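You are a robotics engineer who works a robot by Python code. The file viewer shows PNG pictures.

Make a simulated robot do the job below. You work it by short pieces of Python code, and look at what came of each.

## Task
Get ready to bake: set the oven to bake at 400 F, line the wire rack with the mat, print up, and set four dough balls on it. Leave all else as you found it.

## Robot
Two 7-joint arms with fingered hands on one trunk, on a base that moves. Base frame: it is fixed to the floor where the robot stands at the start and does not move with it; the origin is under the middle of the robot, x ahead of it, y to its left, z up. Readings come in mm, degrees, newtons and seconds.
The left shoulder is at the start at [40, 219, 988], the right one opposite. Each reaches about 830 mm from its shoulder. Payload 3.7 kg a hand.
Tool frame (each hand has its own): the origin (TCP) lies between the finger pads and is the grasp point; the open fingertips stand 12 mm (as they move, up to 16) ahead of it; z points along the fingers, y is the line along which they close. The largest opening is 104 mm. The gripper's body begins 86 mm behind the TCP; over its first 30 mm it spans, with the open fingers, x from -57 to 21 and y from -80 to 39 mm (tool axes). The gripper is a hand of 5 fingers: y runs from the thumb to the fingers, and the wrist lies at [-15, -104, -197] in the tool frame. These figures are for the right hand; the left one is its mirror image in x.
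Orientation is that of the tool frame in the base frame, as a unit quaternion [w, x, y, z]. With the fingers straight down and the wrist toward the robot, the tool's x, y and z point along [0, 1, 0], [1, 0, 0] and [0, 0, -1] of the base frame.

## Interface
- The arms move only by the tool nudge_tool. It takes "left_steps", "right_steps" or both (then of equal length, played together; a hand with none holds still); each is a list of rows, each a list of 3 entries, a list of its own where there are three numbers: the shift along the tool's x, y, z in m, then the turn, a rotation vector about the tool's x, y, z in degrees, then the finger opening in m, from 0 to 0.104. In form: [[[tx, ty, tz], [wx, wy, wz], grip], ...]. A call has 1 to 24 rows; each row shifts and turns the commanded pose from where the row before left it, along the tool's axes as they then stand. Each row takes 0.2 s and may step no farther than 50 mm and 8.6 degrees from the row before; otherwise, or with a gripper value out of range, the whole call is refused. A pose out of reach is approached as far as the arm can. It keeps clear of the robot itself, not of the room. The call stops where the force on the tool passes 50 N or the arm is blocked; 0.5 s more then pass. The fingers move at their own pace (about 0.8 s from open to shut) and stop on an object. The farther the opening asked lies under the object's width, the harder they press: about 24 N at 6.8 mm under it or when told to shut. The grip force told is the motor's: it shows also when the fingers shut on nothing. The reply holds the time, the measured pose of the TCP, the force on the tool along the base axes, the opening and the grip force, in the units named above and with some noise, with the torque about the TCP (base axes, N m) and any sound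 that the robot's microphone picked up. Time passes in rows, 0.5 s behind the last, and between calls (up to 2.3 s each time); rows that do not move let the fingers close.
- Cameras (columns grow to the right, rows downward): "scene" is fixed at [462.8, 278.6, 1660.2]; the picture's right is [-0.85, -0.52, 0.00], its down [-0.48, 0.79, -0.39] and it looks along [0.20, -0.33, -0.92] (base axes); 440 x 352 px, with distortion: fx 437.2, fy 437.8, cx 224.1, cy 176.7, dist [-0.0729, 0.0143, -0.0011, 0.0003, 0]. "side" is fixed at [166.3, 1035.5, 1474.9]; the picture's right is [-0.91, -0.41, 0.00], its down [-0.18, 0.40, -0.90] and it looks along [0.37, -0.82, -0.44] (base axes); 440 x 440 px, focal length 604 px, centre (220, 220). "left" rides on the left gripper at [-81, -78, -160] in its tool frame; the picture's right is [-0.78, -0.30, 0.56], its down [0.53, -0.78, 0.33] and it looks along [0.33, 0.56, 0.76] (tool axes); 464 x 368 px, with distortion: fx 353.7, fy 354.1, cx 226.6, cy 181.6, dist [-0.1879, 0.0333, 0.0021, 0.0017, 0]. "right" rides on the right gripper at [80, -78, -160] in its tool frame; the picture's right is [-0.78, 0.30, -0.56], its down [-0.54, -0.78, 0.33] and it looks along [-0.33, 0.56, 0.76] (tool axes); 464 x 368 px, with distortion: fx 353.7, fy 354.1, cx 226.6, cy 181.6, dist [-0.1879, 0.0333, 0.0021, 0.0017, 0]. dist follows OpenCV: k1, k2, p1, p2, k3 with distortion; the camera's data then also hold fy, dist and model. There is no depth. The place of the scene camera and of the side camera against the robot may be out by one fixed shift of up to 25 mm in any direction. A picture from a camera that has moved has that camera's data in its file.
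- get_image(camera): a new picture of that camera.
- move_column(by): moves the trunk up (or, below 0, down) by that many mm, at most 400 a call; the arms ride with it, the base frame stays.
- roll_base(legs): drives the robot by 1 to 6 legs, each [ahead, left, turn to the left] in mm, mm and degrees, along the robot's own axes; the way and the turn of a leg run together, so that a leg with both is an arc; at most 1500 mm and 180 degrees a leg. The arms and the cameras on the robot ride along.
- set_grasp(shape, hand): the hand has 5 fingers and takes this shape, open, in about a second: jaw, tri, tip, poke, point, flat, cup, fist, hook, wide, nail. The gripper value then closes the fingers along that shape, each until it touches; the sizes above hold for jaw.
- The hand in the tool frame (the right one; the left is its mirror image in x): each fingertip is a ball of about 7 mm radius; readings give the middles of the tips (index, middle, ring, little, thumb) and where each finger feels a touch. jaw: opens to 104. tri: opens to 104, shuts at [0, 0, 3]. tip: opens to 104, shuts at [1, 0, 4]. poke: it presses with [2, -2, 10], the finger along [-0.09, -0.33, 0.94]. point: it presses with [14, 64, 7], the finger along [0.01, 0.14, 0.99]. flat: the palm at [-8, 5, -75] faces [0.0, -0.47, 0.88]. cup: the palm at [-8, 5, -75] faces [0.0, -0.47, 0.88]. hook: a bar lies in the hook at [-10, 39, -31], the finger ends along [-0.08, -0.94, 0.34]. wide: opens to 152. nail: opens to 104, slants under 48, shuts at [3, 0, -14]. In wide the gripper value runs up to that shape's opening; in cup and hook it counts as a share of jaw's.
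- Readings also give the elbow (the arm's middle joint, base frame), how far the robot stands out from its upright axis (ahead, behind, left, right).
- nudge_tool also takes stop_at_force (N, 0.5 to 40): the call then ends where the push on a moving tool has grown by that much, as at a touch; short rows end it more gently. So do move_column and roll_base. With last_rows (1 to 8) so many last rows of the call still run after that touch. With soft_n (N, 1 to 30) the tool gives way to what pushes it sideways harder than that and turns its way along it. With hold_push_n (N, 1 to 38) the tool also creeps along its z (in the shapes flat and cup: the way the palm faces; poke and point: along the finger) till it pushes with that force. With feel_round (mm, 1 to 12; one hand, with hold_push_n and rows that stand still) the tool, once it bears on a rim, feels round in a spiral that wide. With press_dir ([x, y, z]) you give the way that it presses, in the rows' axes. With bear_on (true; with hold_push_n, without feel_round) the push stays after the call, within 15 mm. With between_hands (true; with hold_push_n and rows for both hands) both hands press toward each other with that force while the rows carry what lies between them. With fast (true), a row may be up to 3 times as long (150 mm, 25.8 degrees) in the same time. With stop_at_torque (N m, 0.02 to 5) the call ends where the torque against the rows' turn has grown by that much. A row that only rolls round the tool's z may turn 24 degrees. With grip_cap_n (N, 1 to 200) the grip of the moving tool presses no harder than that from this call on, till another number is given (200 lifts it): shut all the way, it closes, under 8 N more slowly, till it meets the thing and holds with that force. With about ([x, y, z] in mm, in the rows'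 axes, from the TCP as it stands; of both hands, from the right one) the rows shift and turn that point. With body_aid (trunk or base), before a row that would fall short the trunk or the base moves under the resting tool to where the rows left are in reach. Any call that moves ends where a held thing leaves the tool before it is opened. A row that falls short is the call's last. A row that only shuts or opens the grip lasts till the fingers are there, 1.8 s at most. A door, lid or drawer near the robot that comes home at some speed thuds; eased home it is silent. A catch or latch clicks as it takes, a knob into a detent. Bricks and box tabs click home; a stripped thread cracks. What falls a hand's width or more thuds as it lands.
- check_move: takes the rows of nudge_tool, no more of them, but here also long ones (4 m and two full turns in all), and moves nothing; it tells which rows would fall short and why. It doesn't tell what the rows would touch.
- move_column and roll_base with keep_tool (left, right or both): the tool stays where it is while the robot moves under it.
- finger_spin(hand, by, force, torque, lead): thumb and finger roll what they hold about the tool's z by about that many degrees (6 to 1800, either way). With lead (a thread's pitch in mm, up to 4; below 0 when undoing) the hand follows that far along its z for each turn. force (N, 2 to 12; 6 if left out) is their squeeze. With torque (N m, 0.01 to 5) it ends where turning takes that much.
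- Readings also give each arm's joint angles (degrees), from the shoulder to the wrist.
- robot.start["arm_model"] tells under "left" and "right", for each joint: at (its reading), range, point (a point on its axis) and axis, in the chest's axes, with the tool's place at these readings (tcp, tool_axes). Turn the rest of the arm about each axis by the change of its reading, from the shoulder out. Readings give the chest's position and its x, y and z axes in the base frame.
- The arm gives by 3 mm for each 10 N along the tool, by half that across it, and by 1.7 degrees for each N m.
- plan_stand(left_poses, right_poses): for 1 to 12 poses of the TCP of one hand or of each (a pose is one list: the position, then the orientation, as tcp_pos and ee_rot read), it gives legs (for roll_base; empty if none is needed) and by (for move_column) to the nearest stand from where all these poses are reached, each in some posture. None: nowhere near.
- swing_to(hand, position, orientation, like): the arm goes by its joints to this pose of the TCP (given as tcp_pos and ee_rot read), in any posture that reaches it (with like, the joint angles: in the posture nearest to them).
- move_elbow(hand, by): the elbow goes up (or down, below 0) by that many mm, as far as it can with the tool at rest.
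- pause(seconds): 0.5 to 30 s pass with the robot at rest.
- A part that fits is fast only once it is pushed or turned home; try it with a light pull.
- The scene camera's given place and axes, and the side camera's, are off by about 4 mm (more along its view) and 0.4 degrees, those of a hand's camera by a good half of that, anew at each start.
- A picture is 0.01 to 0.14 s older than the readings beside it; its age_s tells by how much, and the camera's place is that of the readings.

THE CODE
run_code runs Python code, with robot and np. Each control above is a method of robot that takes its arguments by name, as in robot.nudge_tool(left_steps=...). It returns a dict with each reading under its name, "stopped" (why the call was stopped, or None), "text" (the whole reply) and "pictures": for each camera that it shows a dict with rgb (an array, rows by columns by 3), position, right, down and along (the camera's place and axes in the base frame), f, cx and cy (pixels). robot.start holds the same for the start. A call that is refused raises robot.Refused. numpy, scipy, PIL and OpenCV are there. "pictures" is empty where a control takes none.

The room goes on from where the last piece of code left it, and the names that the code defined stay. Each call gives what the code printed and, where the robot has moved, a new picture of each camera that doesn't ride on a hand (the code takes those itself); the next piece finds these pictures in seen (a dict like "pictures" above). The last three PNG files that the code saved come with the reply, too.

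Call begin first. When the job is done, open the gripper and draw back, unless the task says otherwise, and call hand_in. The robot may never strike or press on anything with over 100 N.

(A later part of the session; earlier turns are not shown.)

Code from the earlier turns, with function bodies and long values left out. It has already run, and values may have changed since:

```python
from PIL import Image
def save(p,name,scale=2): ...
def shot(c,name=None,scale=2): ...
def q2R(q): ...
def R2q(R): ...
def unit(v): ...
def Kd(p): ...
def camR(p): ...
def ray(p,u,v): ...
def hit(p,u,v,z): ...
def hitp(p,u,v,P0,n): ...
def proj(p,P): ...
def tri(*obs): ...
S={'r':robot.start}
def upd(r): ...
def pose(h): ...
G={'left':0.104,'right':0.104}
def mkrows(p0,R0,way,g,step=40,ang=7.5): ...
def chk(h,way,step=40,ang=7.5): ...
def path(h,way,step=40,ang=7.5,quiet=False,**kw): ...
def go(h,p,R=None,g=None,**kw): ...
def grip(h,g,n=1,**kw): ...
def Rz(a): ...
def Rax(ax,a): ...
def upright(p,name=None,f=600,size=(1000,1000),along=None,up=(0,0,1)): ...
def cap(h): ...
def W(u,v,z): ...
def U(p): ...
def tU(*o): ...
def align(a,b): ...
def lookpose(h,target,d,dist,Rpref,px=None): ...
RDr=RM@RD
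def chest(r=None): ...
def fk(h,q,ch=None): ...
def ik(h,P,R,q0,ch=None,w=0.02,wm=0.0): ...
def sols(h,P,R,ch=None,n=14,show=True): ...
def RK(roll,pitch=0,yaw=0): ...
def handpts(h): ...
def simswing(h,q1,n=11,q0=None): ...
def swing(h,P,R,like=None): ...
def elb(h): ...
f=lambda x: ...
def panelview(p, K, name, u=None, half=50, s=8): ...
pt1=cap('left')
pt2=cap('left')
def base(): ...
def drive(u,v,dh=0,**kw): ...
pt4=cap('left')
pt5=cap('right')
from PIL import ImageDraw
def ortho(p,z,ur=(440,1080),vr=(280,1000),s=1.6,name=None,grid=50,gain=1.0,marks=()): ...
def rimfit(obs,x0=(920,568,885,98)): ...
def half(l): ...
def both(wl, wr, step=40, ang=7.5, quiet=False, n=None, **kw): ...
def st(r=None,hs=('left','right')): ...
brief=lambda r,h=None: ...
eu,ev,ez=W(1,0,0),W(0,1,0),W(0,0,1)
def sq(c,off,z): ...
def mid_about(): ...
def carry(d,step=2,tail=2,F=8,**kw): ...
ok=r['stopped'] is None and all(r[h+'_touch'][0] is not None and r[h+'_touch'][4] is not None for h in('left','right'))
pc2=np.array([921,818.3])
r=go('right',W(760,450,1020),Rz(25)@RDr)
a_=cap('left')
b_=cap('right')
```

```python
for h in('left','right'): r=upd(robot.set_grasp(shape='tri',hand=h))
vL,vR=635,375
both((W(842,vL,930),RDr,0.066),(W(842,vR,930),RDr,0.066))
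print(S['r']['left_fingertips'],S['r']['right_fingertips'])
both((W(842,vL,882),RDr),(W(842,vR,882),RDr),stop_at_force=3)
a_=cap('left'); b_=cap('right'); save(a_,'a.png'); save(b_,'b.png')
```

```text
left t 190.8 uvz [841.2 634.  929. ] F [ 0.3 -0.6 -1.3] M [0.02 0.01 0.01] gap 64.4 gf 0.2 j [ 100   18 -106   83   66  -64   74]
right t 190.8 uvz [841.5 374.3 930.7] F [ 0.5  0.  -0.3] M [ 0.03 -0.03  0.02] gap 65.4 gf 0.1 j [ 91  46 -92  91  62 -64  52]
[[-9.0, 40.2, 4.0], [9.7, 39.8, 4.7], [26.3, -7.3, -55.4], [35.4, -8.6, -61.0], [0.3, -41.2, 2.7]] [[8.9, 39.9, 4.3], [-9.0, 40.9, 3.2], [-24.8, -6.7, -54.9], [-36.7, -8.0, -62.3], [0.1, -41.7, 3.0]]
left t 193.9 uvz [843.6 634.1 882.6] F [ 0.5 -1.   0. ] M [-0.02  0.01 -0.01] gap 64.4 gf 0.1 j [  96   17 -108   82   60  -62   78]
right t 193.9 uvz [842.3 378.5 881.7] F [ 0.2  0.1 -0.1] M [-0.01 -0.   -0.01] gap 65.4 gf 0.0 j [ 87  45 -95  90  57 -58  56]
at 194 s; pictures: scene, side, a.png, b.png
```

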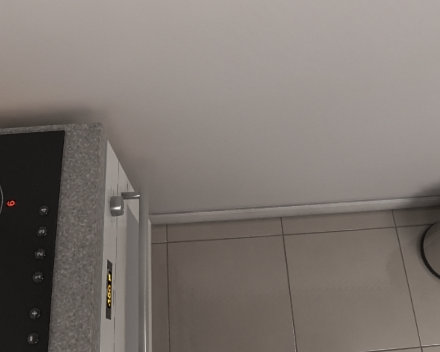

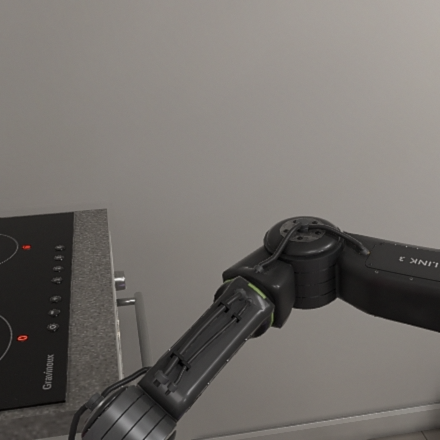

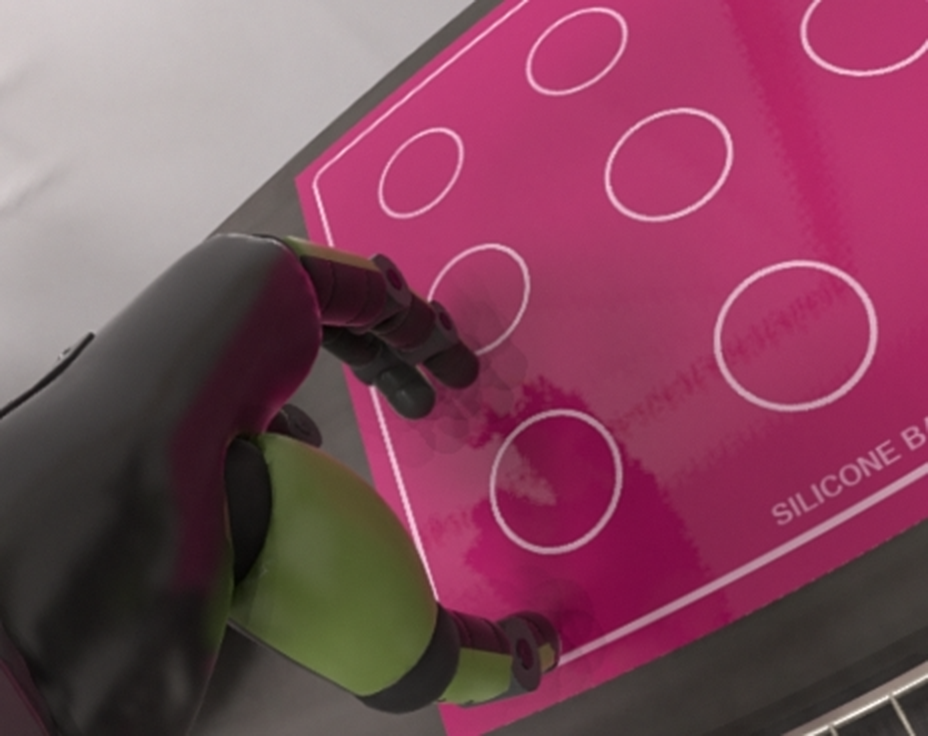

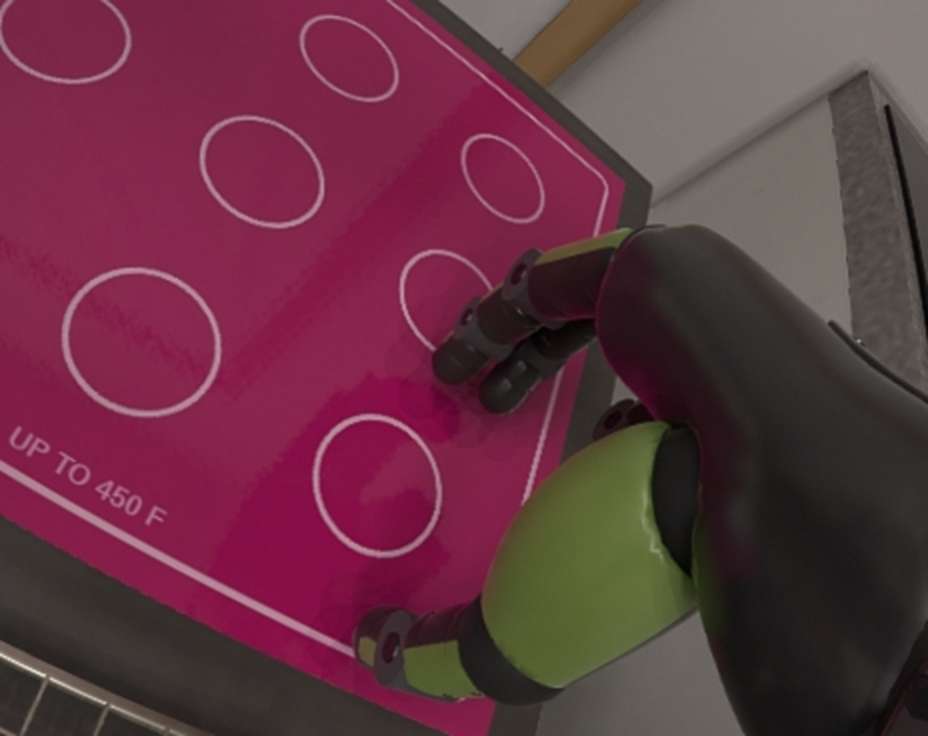

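```python
Rt=Rax(ev,-1.0)@RDr
both((W(842,vL,874),Rt),(W(842,vR,874),Rt),step=2,stop_at_force=3)
def Zr(g): return [[0,0,0],[0,0,0],g]
r=upd(robot.nudge_tool(left_steps=[Zr(0.066)]*8,right_steps=[Zr(0.066)]*8,hold_push_n=4)); st(r)
rows=[Zr(g) for g in (0.060,0.054,0.048,0.042,0.036,0.036)]
r=upd(robot.nudge_tool(left_steps=rows,right_steps=rows,hold_push_n=4)); st(r); G['left']=G['right']=0.036
a_=cap('left'); b_=cap('right'); save(a_,'a.png'); save(b_,'b.png')
```

```text
left t 195.3 uvz [841.7 637.2 873.6] F [-0.7 -0.3  0.4] M [ 0.02 -0.02  0.  ] gap 64.4 gf 0.1 j [  95   17 -109   83   58  -61   79]
right t 195.3 uvz [843.3 374.8 874.9] F [ 0.7  0.1 -0.4] M [-0.03 -0.02  0.02] gap 65.4 gf 0.0 j [ 86  45 -95  91  56 -58  57]
left t 197.1 uvz [843.  636.7 871. ] F [-0.3  0.   3.1] M [ 0.01  0.17 -0.04] gap 66.8 gf 0.1 j [  94   17 -109   82   58  -61   79]
right t 197.1 uvz [843.7 374.4 872. ] F [ 0.3 -0.1  2.4] M [0.02 0.19 0.03] gap 68.6 gf 0.0 j [ 86  45 -95  90  56 -57  56]
left t 198.4 uvz [843.2 637.  870.9] F [ 0.4 -0.1  2.7] M [0.01 0.04 0.04] gap 55.4 gf 0.1 j [  94   17 -109   82   58  -61   79]
right t 198.4 uvz [844.9 373.8 873.3] F [-0.6  0.1  4. ] M [ 0.03  0.14 -0.03] gap 53.7 gf 0.0 j [ 86  45 -95  90  56 -57  56]
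  STOP: stopped in row 2 (right hand): the held thing left the tool; the commanded pose is now the measured one {'stopped in row 2 (right hand)': 'the held thing left the tool; the commanded pose is now the measured one'}
at 199 s; pictures: scene, side, a.png, b.png
```

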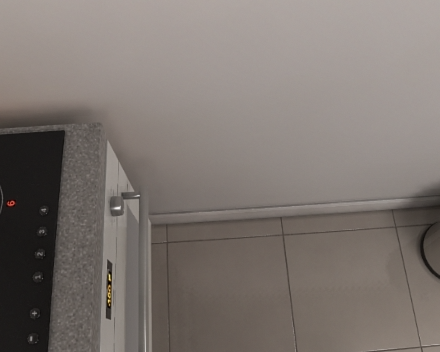

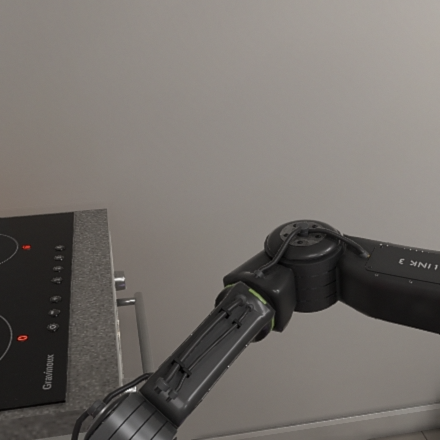

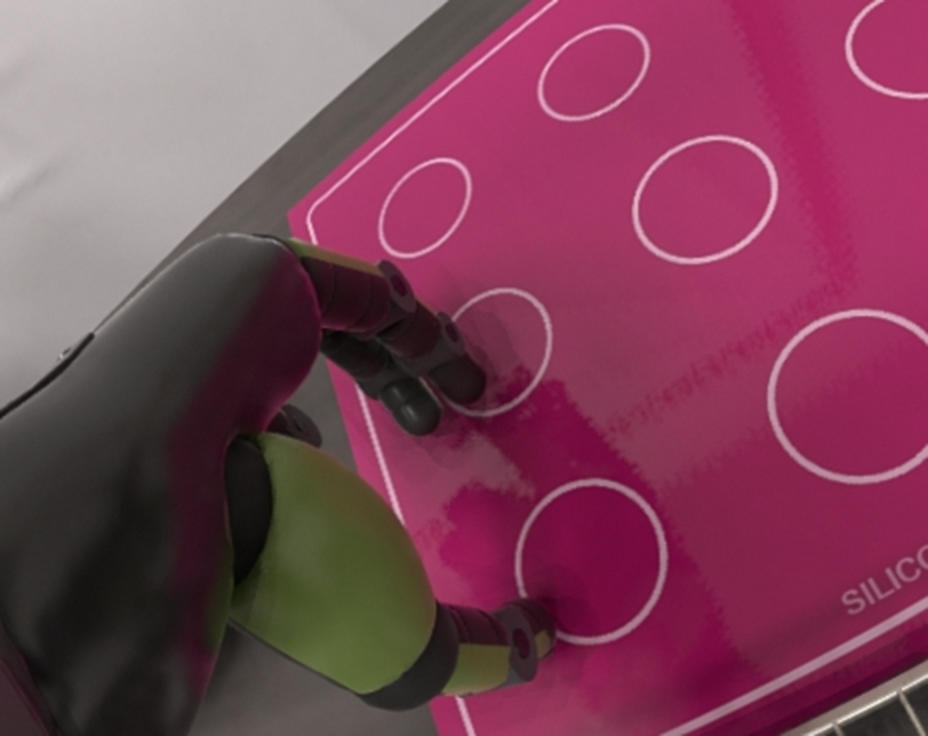

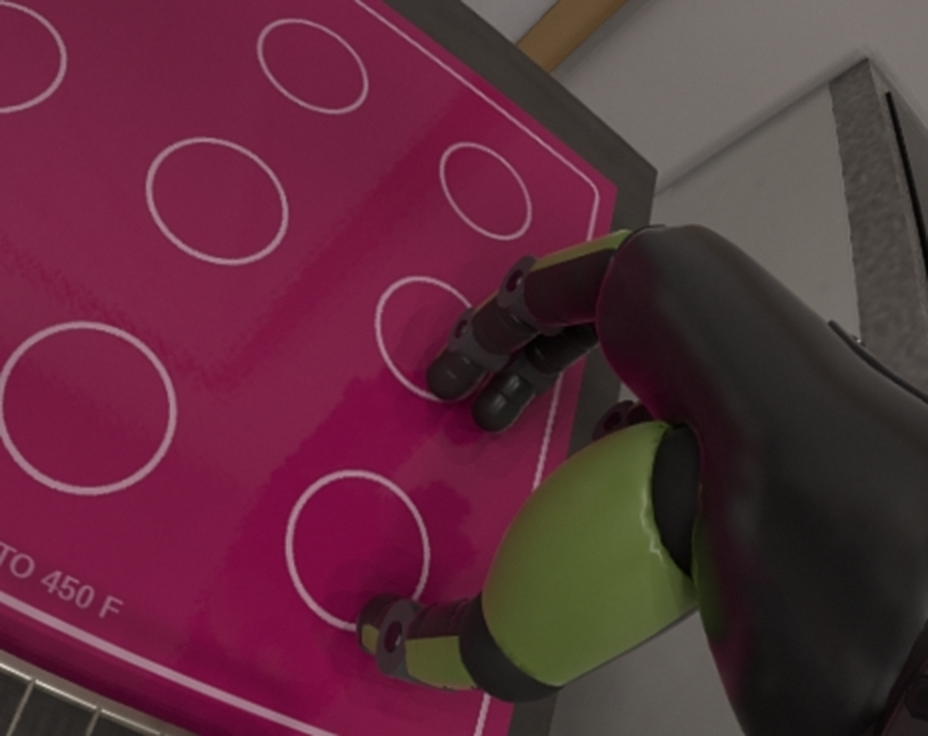

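```python
print(S['r']['left_fingertips'],S['r']['right_fingertips'])
def ortho2(ps,z,ur,vr,s=2.2,name='a.png',gains=None,**kw):
    ims=[ortho(p,z,ur,vr,s,gain=(gains[i] if gains else 1)) for i,p in enumerate(ps)]
    im=ims[0].copy()
    for o in ims[1:]:
        m=im.sum(-1)==0; im[m]=o[m]
    I=Image.fromarray(im); D=ImageDraw.Draw(I,'RGBA'); grid=50
    for u in range(int(np.ceil(ur[0]/grid))*grid,int(ur[1]),grid):
        y_=(ur[1]-u)*s; D.line([(0,y_),(I.width,y_)],fill=(0,255,255,70)); D.text((2,y_),str(u),fill=(255,255,0))
    for v in range(int(np.ceil(vr[0]/grid))*grid,int(vr[1]),grid):
        x_=(vr[1]-v)*s; D.line([(x_,0),(x_,I.height)],fill=(0,255,255,70)); D.text((x_+2,2),str(v),fill=(255,255,0))
    I.save(name)
ortho2([a_,b_],861,(720,1080),(280,740),gains=(1,1.4))
```

```text
[[-8.8, 35.6, 4.1], [8.9, 33.8, 4.2], [26.3, -7.3, -55.4], [36.4, -8.0, -61.8], [0.2, -36.6, 3.4]] [[10.2, 36.0, 3.4], [-8.5, 34.7, 4.3], [-24.8, -6.8, -56.1], [-36.7, -8.0, -62.3], [0.6, -34.9, 3.1]]
at 199 s; pictures: a.png
```

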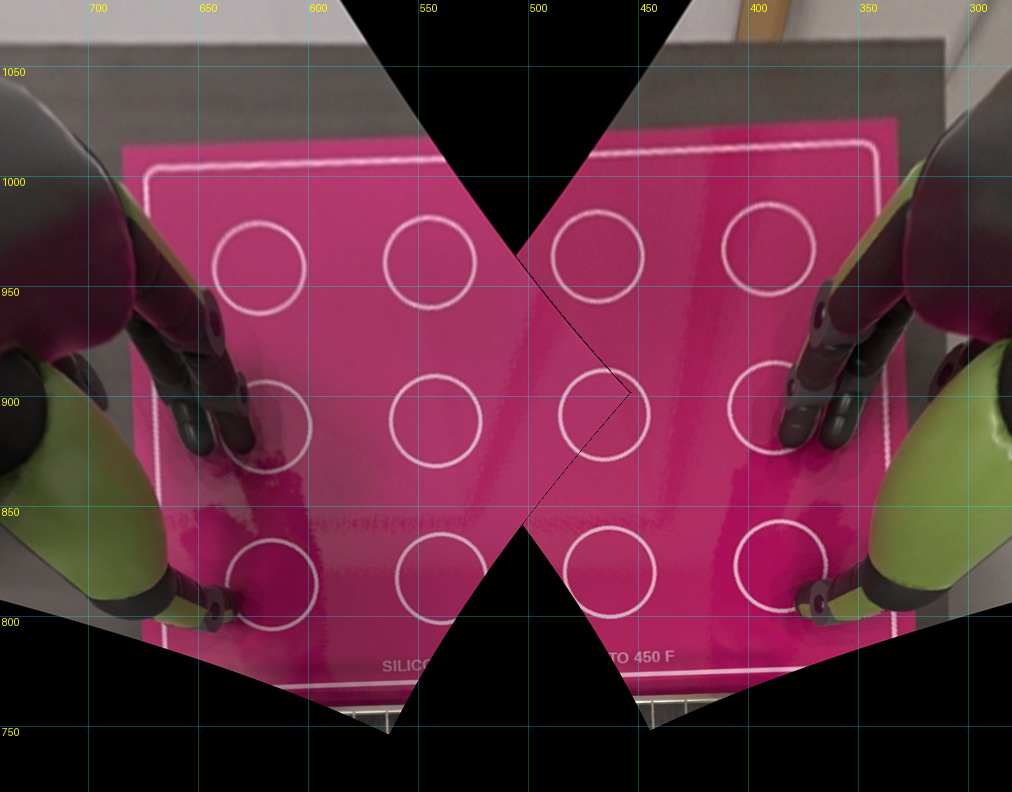

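```python
def hp(dl,dr,n,F,rotl=(0,0,0),rotr=(0,0,0),gl=None,gr=None,tail=0,**kw):
    kwargs={}
    for h,d,rot,g in(('left',dl,rotl,gl),('right',dr,rotr,gr)):
        if d is None: continue
        _,R_=pose(h); g=G[h] if g is None else g; G[h]=g
        kwargs[h+'_steps']=[[(R_.T@np.array(d)/n/1000).tolist(),(R_.T@np.array(rot,float)/n).tolist(),g]]*n+[Zr(g)]*tail
    r=upd(robot.nudge_tool(**kwargs,hold_push_n=F,**kw)); st(r); return r
G['left']=G['right']=0.054
hp(W(0,0,0),W(0,0,0),4,3,rotl=ev*0.7,rotr=ev*1.2,tail=3)
a_=cap('left'); b_=cap('right'); ortho2([a_,b_],861,(720,1080),(280,740),gains=(1,1.4),name='a.png')
hp(W(28,0,0),W(20,0,0),10,3,tail=2)
a_=cap('left'); b_=cap('right'); ortho2([a_,b_],861,(720,1080),(280,740),gains=(1,1.4),name='b.png')
```

```text
left t 200.6 uvz [843.2 636.8 871.4] F [ 0.9 -0.1  3.8] M [ 0.01  0.13 -0.01] gap 54.2 gf 0.2 j [  94   17 -108   82   59  -61   78]
right t 200.6 uvz [843.2 374.4 872.2] F [-0.   0.4  3.2] M [ 0.02 -0.13  0.06] gap 54.2 gf 0.1 j [ 86  45 -95  89  57 -58  56]
left t 203.5 uvz [869.2 637.4 871.6] F [-0.4  0.3  3. ] M [-0.01 -0.09  0.02] gap 53.1 gf 0.1 j [  93   15 -107   73   61  -59   73]
right t 203.5 uvz [863.8 372.8 874.3] F [-0.7 -0.1  3.1] M [ 0.   -0.1  -0.02] gap 53.7 gf 0.0 j [ 85  42 -94  83  59 -56  52]
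at 203 s; pictures: scene, side, a.png, b.png
```

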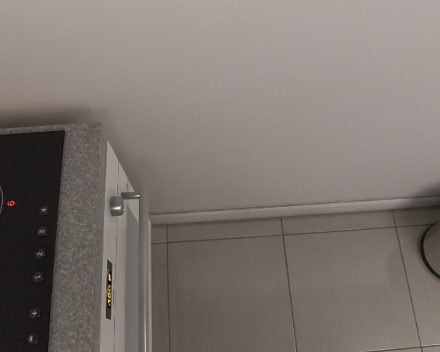

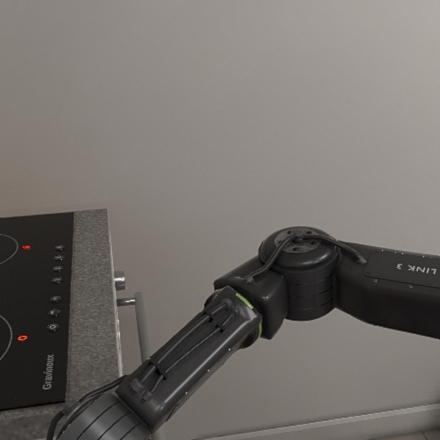

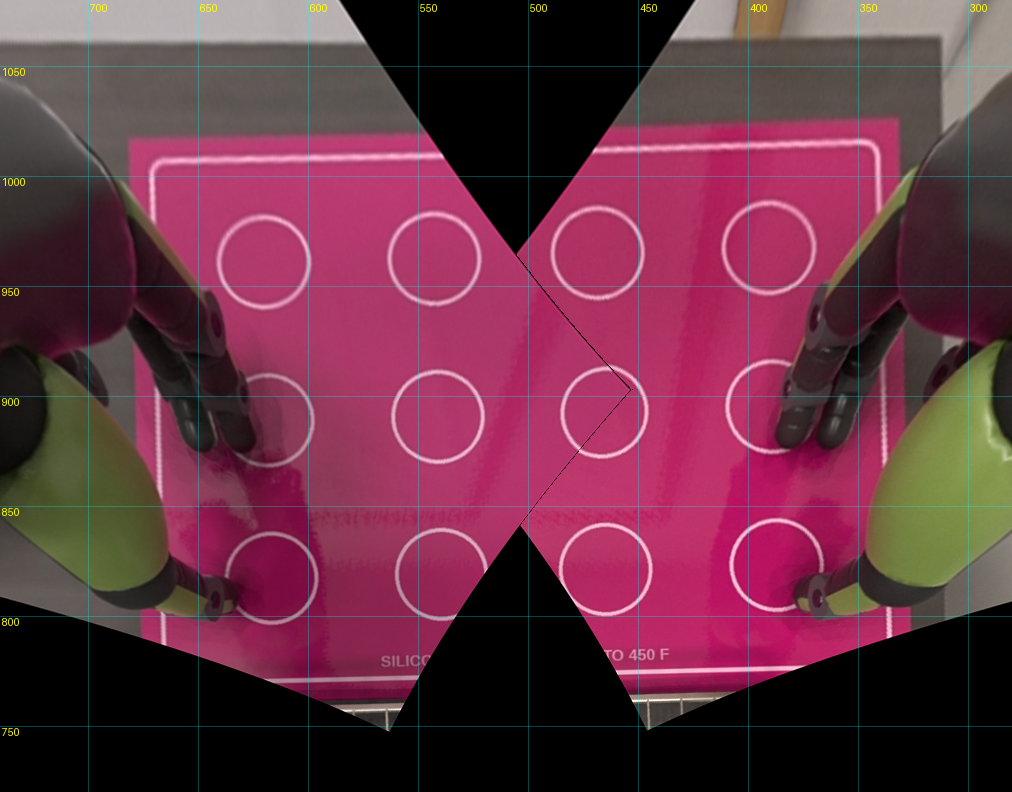

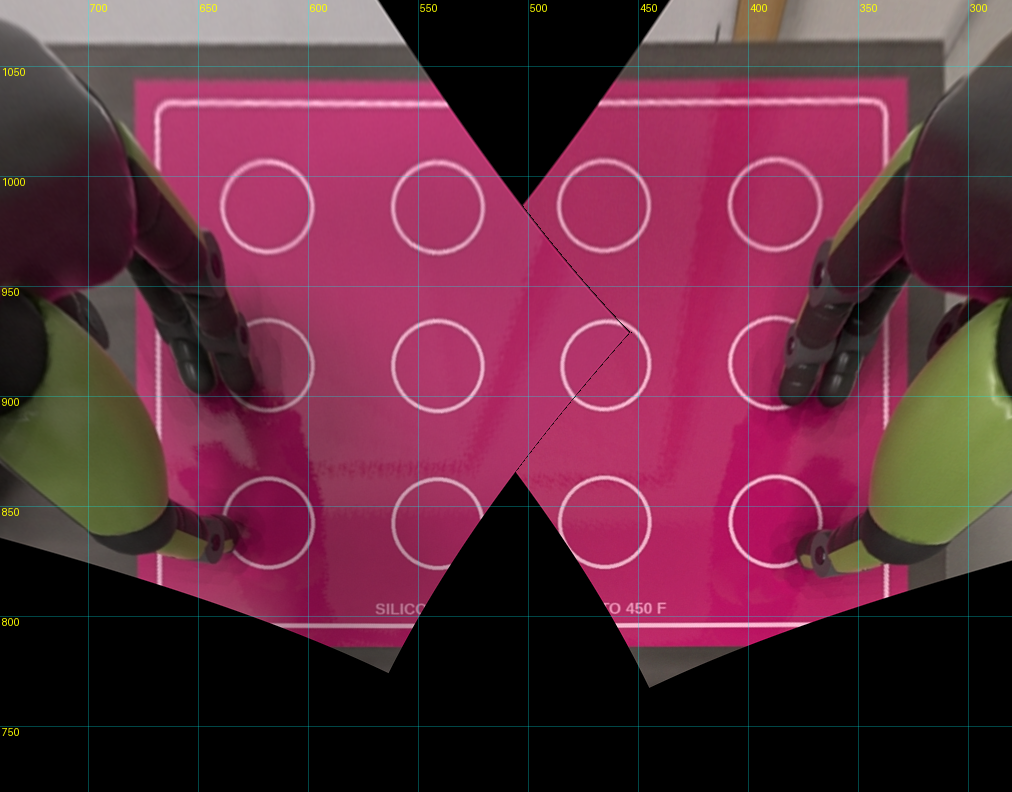

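```python
both((W(866,637,885),None),(W(866,373,885),None),step=5)
both((W(848,637,885),RDr,0.080),(W(848,371,885),RDr,0.080))
r=upd(robot.pause(seconds=0.8)); print(r['left_fingertips'],r['right_fingertips'],r['left_finger_gap'],r['right_finger_gap'])
both((W(848,637,874),Rax(ev,-0.4)@RDr),(W(848,371,874),Rax(ev,-0.4)@RDr),step=3,stop_at_force=3)
r=hp(W(0,0,0),W(0,0,0),12,6)
print(r['left_fingertips'],r['right_fingertips'])
a_=cap('left'); b_=cap('right'); ortho2([a_,b_],861,(720,1080),(280,740),gains=(1,1.4),name='a.png')
```

```text
left t 205.2 uvz [866.3 636.7 885. ] F [-0.9  0.4  0.3] M [0.   0.02 0.03] gap 53.1 gf 0.2 j [  94   15 -106   75   61  -60   73]
right t 205.2 uvz [866.1 373.4 881.3] F [-0.7 -0.1  0.4] M [ 0.02 -0.02 -0.04] gap 54.1 gf 0.0 j [ 86  42 -94  83  60 -58  51]
left t 206.6 uvz [848.1 636.6 885.8] F [ 0.2 -0.9  0.3] M [ 0.03  0.   -0.03] gap 76.8 gf 0.0 j [  95   17 -106   80   60  -62   76]
right t 206.6 uvz [847.  371.3 887.2] F [ 0.2  0.3 -0.6] M [-0.    0.01 -0.02] gap 80.1 gf 0.0 j [ 86  45 -93  89  58 -59  53]
[[-9.2, 46.7, 3.1], [9.6, 47.0, 4.3], [26.3, -7.3, -55.4], [35.8, -7.2, -62.3], [-0.1, -47.9, 3.4]] [[9.2, 47.9, 4.4], [-8.9, 46.7, 4.3], [-25.1, -7.3, -54.5], [-36.7, -8.0, -62.3], [0.0, -48.4, 3.6]] 76.8 80.1
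left t 209.5 uvz [848.5 638.1 872.6] F [-0.4 -0.8 -0.1] M [0.   0.02 0.02] gap 77.2 gf 0.1 j [  93   18 -107   80   58  -61   76]
right t 209.5 uvz [848.3 372.6 872.1] F [0.4 1.7 1.4] M [-0.04 -0.09  0.02] gap 79.7 gf 0.0 j [ 85  45 -94  88  57 -58  54]
left t 212.4 uvz [849.1 637.8 872.4] F [-0.8 -0.2  5.5] M [ 0.01  0.05 -0.01] gap 80.8 gf 0.1 j [  93   17 -107   80   57  -61   77]
right t 212.4 uvz [848.  370.9 872.6] F [-0.7  0.   5.2] M [-0.03 -0.2  -0.03] gap 79.1 gf 0.3 j [ 84  44 -94  88  56 -57  55]
[[-9.2, 46.7, 3.1], [9.6, 47.0, 4.3], [26.3, -7.3, -55.4], [35.8, -7.2, -62.3], [-0.1, -47.9, 3.4]] [[9.2, 47.9, 4.4], [-8.9, 46.7, 4.3], [-25.1, -7.3, -54.5], [-36.7, -8.0, -62.3], [0.0, -48.4, 3.6]]
at 212 s; pictures: scene, side, a.png
```

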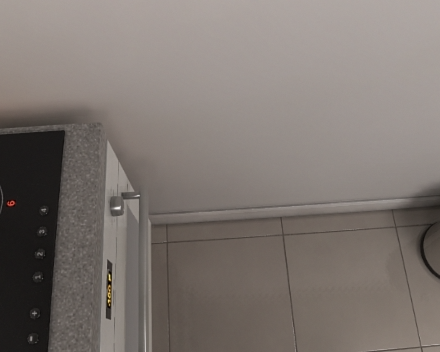

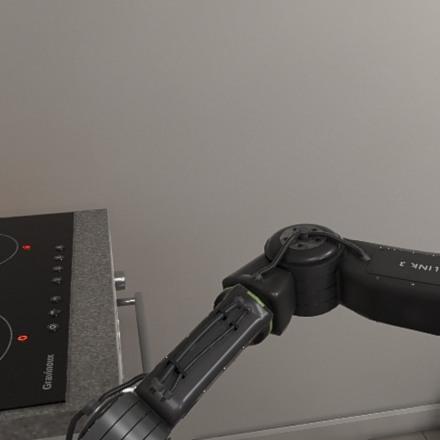

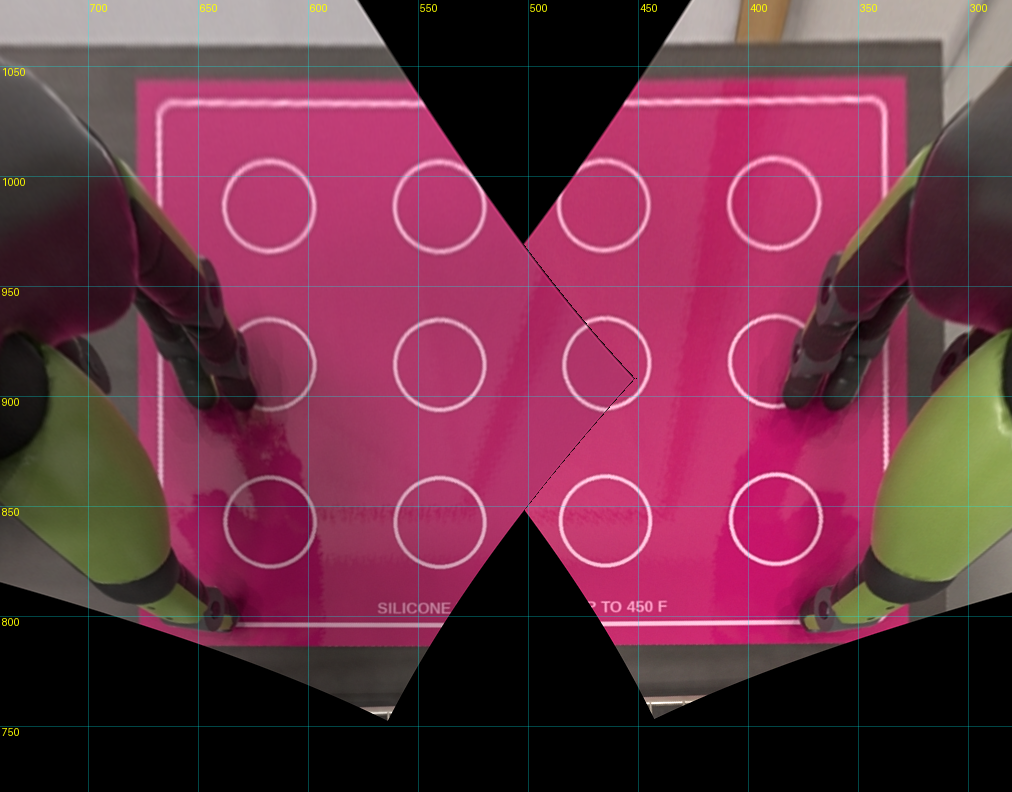

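```python
r=hp(W(0,0,0),W(0,0,0),2,6,rotr=ev*-0.55,tail=4)
r=hp(W(0,0,0),W(0,0,0),1,6,gl=0.045,gr=0.045,tail=2)
print(r['left_fingertips'],r['right_fingertips'])
a_=cap('left'); b_=cap('right'); save(a_,'a.png'); save(b_,'b.png')
```

```text
left t 214.1 uvz [849.2 637.8 871.9] F [-0.1 -0.4  5.7] M [ 0.04 -0.15  0.  ] gap 76.9 gf 0.1 j [  93   18 -107   80   57  -61   77]
right t 214.1 uvz [847.6 370.9 872.6] F [-1.1  0.3  6.5] M [-0.05  0.23  0.  ] gap 68.7 gf 1.1 j [ 85  44 -94  88  56 -58  55]
left t 215.3 uvz [848.8 636.3 873.3] F [-0.2 -0.8  6.2] M [0.04 0.12 0.02] gap 50.8 gf 4.2 j [  93   17 -106   80   58  -61   76]
right t 215.3 uvz [847.4 371.8 873.3] F [-0.9  0.2  6.1] M [ 0.04  0.16 -0.03] gap 45.6 gf 17.9 j [ 85  44 -93  88  56 -58  55]
[[-9.7, 28.8, 4.5], [8.9, 32.0, 4.1], [26.3, -7.3, -55.4], [35.8, -7.2, -62.3], [0.0, -34.8, 3.2]] [[9.5, 28.3, 4.2], [-8.2, 26.8, 3.4], [-25.6, -7.2, -55.5], [-36.4, -8.3, -61.5], [-0.1, -32.4, 3.0]]
at 216 s; pictures: scene, side, a.png, b.png
```

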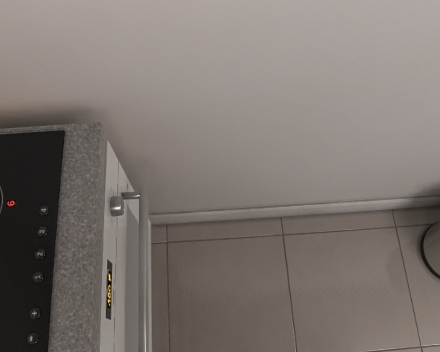

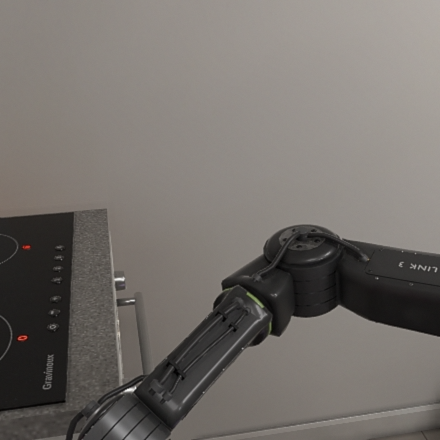

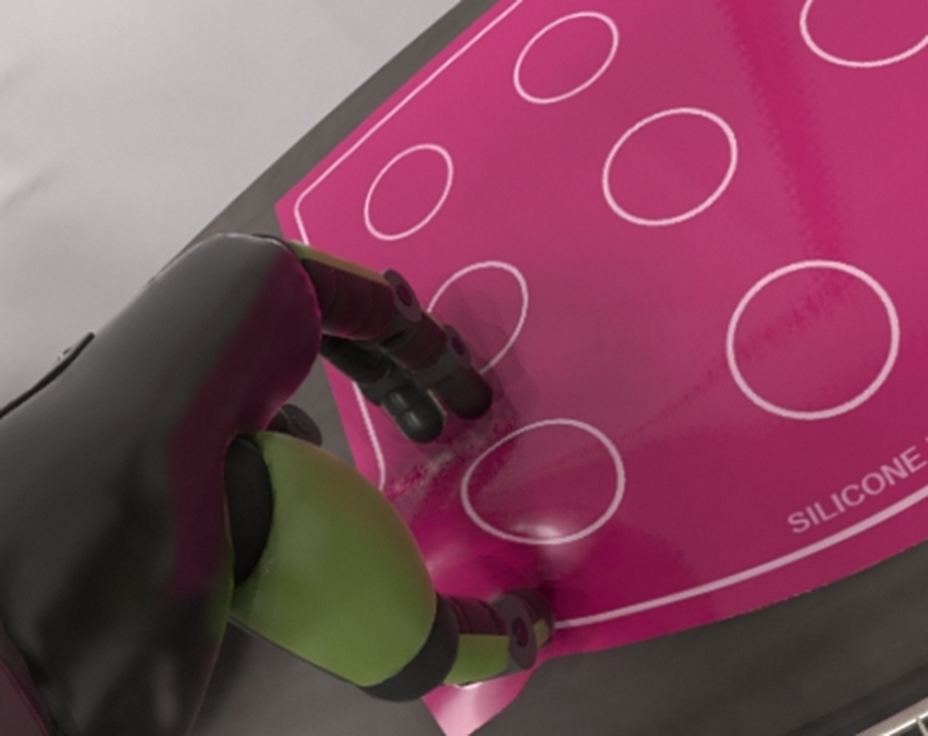

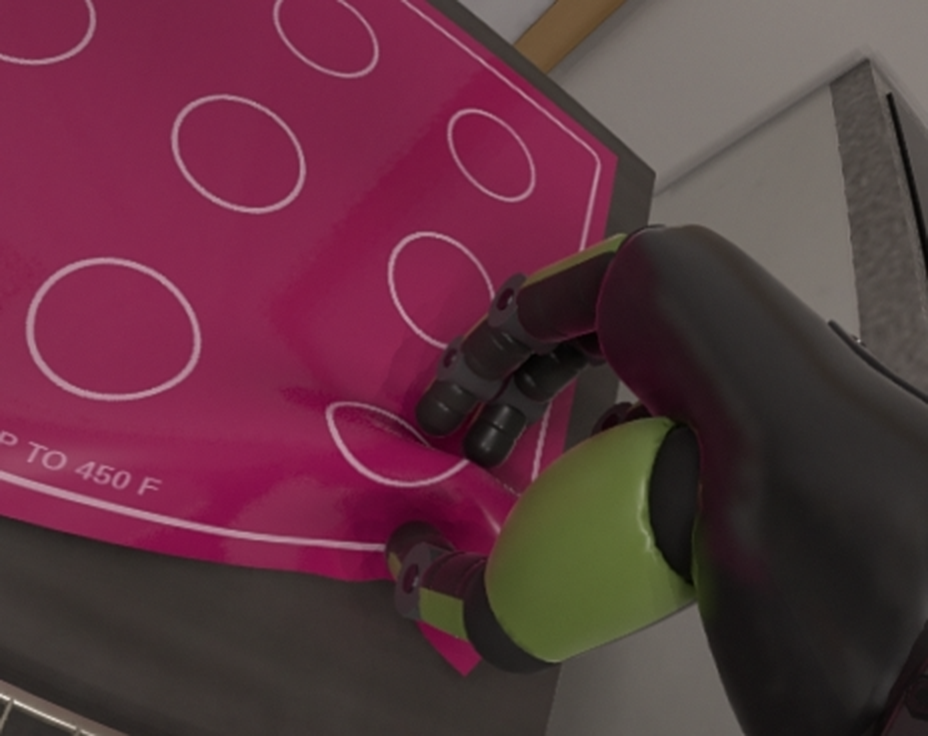

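```python
r=hp(W(0,0,0),W(0,0,0),1,5,gl=0.0,gr=0.0,tail=3)
print(r['left_fingertips'],r['right_fingertips'])
a_=cap('left'); b_=cap('right'); save(a_,'a.png'); save(b_,'b.png')
```

```text
left t 218.2 uvz [849.7 637.6 871.9] F [ 0.3 -0.7  5.3] M [-0.08 -0.02  0.06] gap 2.8 gf 24.5 j [  93   18 -107   80   57  -61   77]
right t 218.2 uvz [848.4 372.6 872. ] F [0.8 0.8 4.6] M [ 0.   -0.06  0.02] gap 6.7 gf 24.0 j [ 84  45 -93  88  55 -57  55]
[[-13.1, 4.1, 3.4], [11.7, 1.3, -0.1], [25.8, -5.2, -65.1], [36.9, -5.6, -70.1], [-3.8, -4.7, 0.8]] [[7.2, 7.5, 3.0], [-12.5, 2.2, 0.9], [-25.3, -5.2, -64.5], [-37.0, -5.5, -70.0], [1.6, -4.4, 0.1]]
at 218 s; pictures: scene, side, a.png, b.png
```

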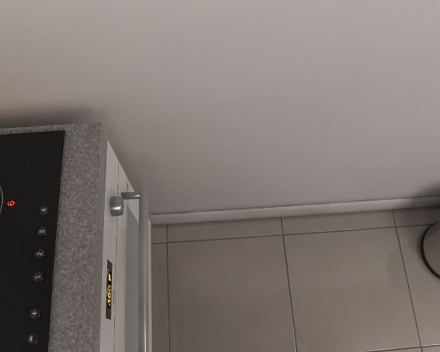

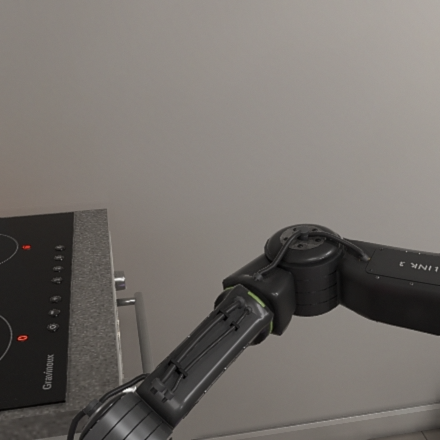

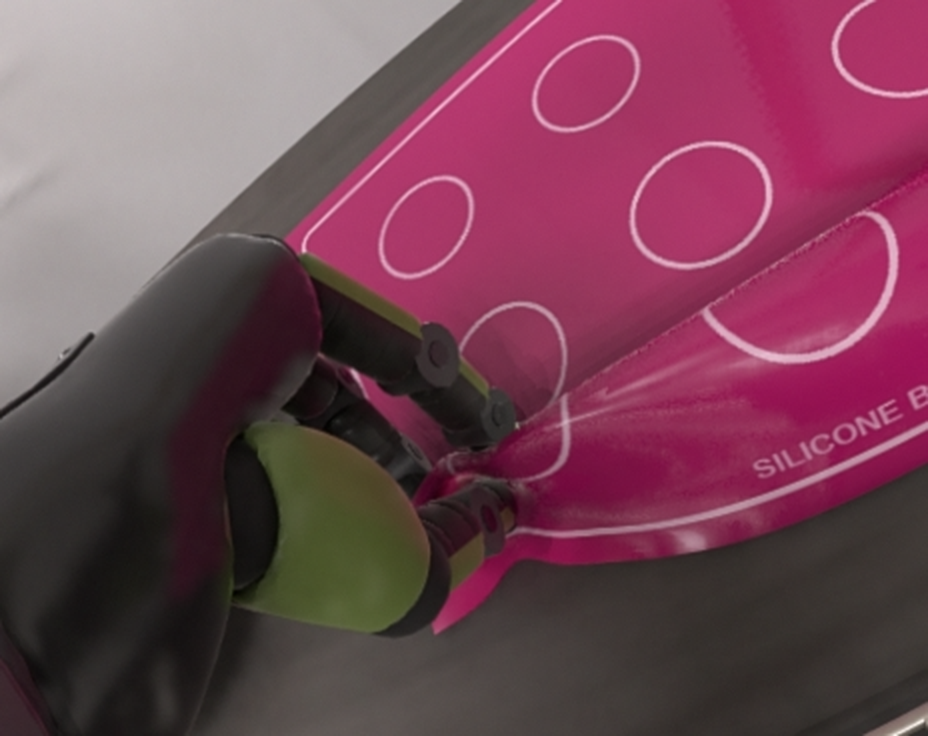

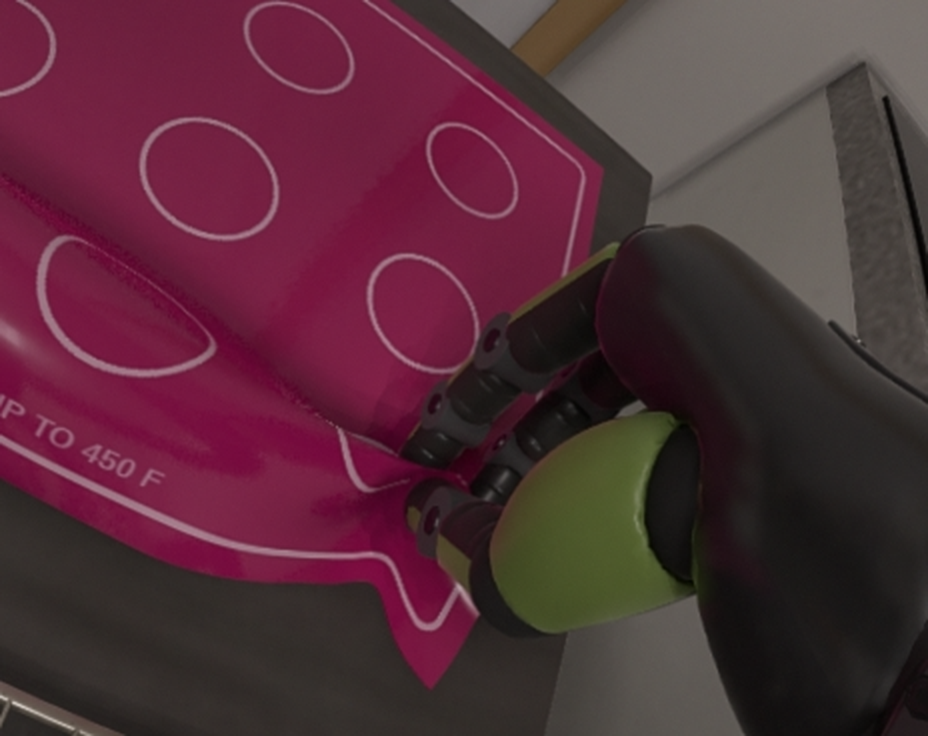

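```python
def shift(d,step=8,**kw):
    return both((pose('left')[0]+d,None),(pose('right')[0]+d,None),step=step,**kw)
shift(W(5,0,60),step=6)
print(S['r']['left_fingertips'],S['r']['right_fingertips'])
a_=cap('left'); b_=cap('right'); save(a_,'a.png'); save(b_,'b.png')
```

```text
left t 222.1 uvz [855.2 639.  931.6] F [-0.4  0.1  0.7] M [ 0.01  0.03 -0.02] gap 1.3 gf 23.8 j [  98   18 -102   81   63  -65   72]
right t 222.1 uvz [854.5 372.2 929.7] F [-0.5  0.5 -0.8] M [-0.01 -0.04 -0.03] gap 1.0 gf 23.9 j [ 90  45 -90  88  61 -63  51]
[[-8.8, 7.2, 6.0], [12.3, -0.7, 0.1], [25.8, -5.2, -65.1], [36.9, -5.6, -70.1], [-3.3, -4.4, 1.1]] [[1.8, 5.4, 3.8], [-8.8, 0.1, 1.4], [-25.3, -5.2, -64.5], [-37.0, -5.5, -70.0], [2.5, -5.6, 1.1]]
at 222 s; pictures: scene, side, a.png, b.png
```

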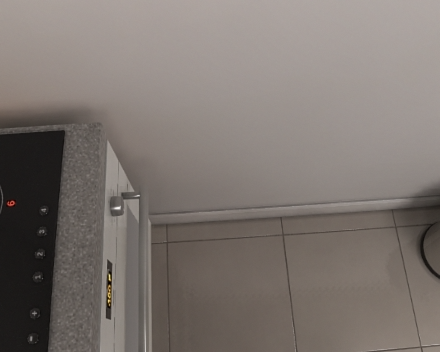

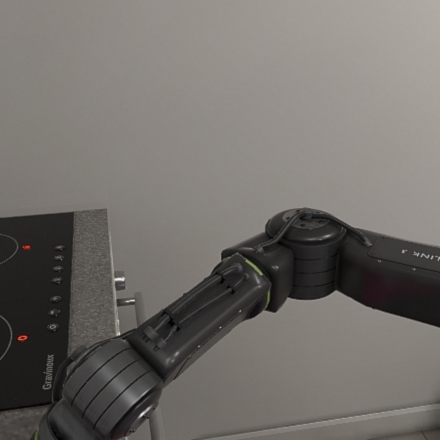

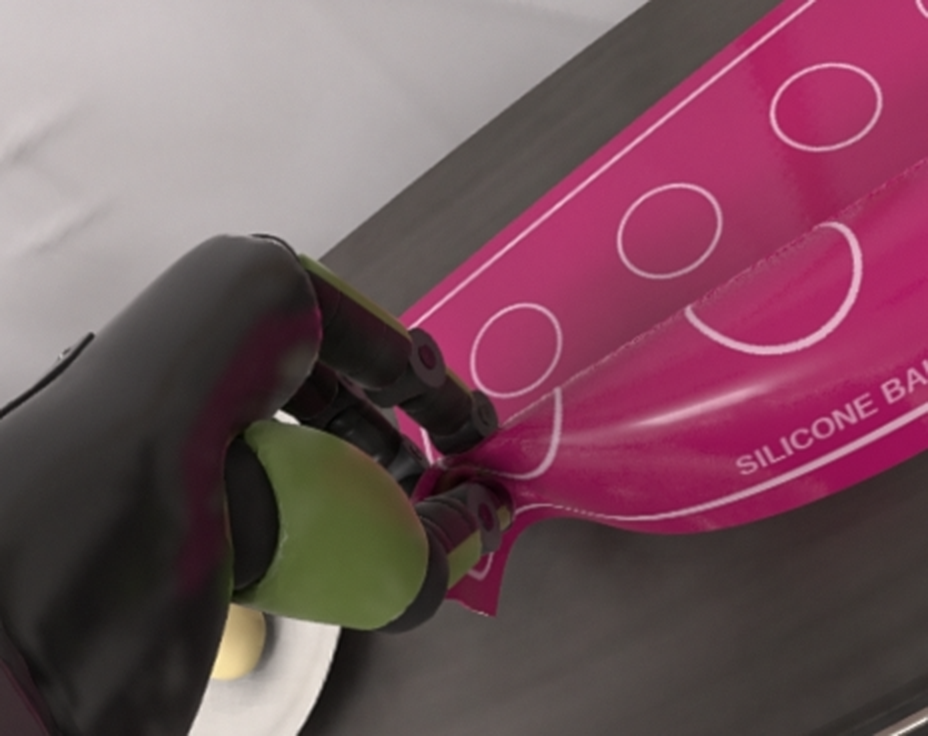

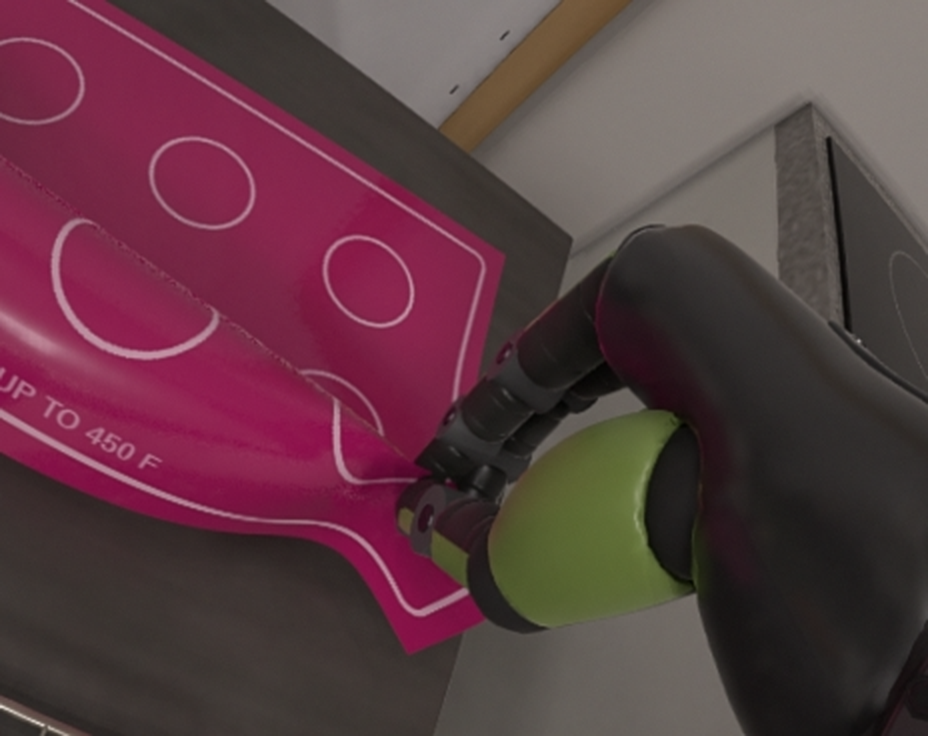

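```python
ortho2([pt4,pt5],883,(440,800),(330,820),s=2.2,gains=(1,1.4),name='a.png')
ortho2([pt2,pt1],883,(440,800),(330,820),s=2.2,name='b.png')
```

```text
at 222 s; pictures: a.png, b.png
```

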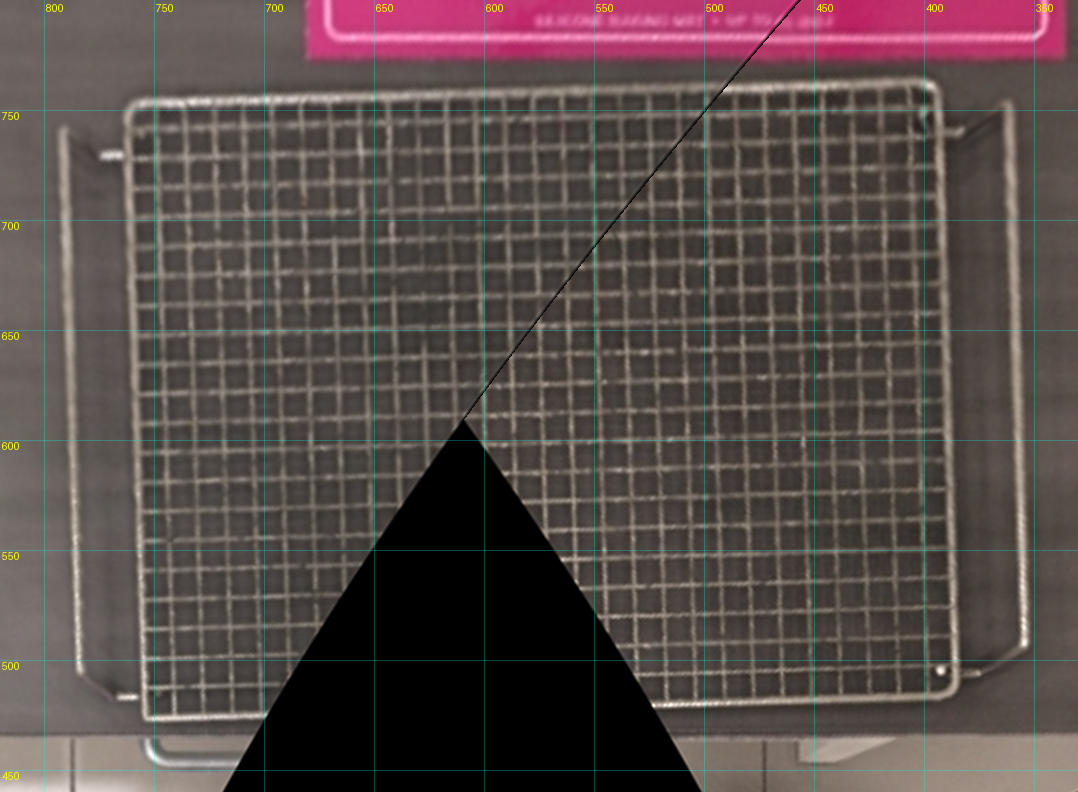

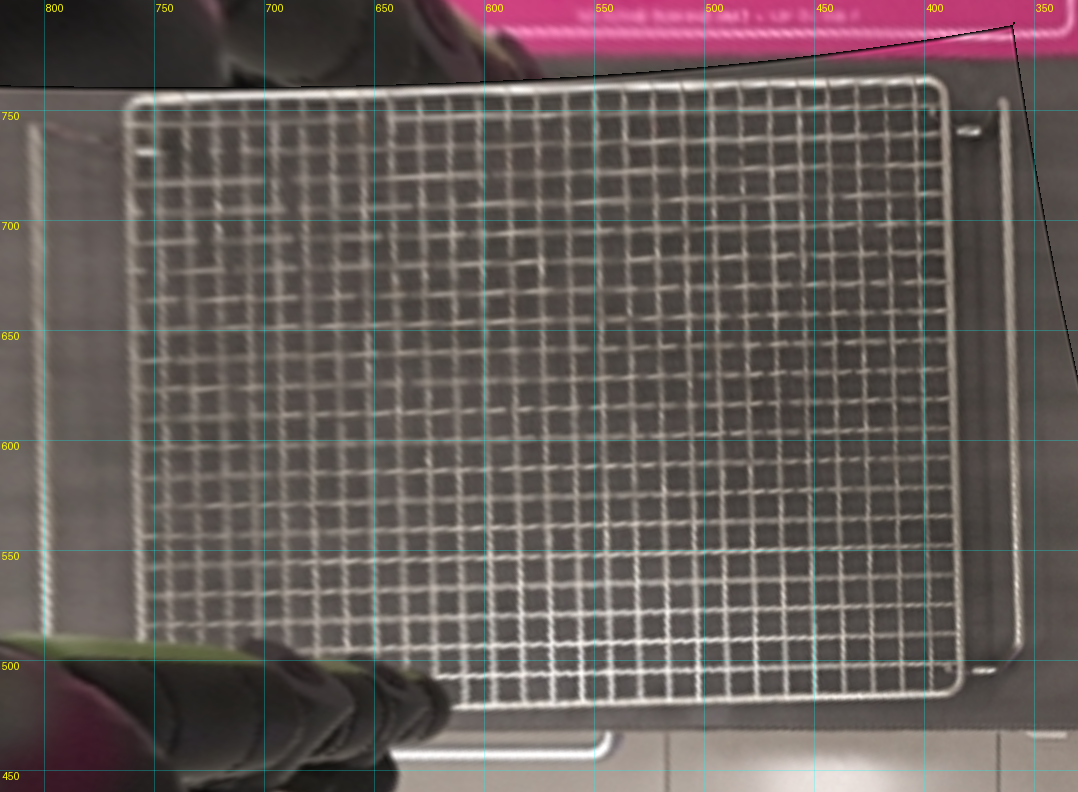

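```python
def hold_at(u,v,z,rot=1.5,halfw=133,step=10,**kw):
    d=Rz(rot)@np.array([0,halfw,0]); Rh=Rz(rot)@RDr
    return both((W(u+d[0],v+d[1],z),Rh),(W(u-d[0],v-d[1],z),Rh),step=step,**kw)
hold_at(800,505,1005,rot=0)
r=drive(150,590,keep_tool='both'); st(r)
a_=cap('left'); b_=cap('right'); save(a_,'a.png'); save(b_,'b.png')
```

```text
left t 224.8 uvz [ 799.3  636.2 1005. ] F [-0.2 -1.3 -0.2] M [-0.04  0.04  0.02] gap 1.3 gf 23.5 j [106  22 -98  93  69 -75  75]
right t 224.8 uvz [ 799.2  372.3 1006.5] F [-0.3  1.1 -0.2] M [-0.   -0.02  0.  ] gap 1.0 gf 24.0 j [ 97  51 -87 101  67 -74  53]
base [155.657 588.445  -0.3  ] [694.0, 360.0, 354.0, 466.0] None
left t 227.6 uvz [ 799.2  636.8 1004.9] F [ 0.1  0.1 -0.1] M [-0.04  0.    0.03] gap 1.3 gf 24.3 j [102  15 -98  69  72 -68  59]
right t 227.6 uvz [ 799.7  373.8 1005.8] F [ 0.1 -0.2 -0.6] M [0.02 0.01 0.02] gap 1.0 gf 24.0 j [ 96  38 -87  76  69 -69  42]
at 228 s; pictures: scene, side, a.png, b.png
```

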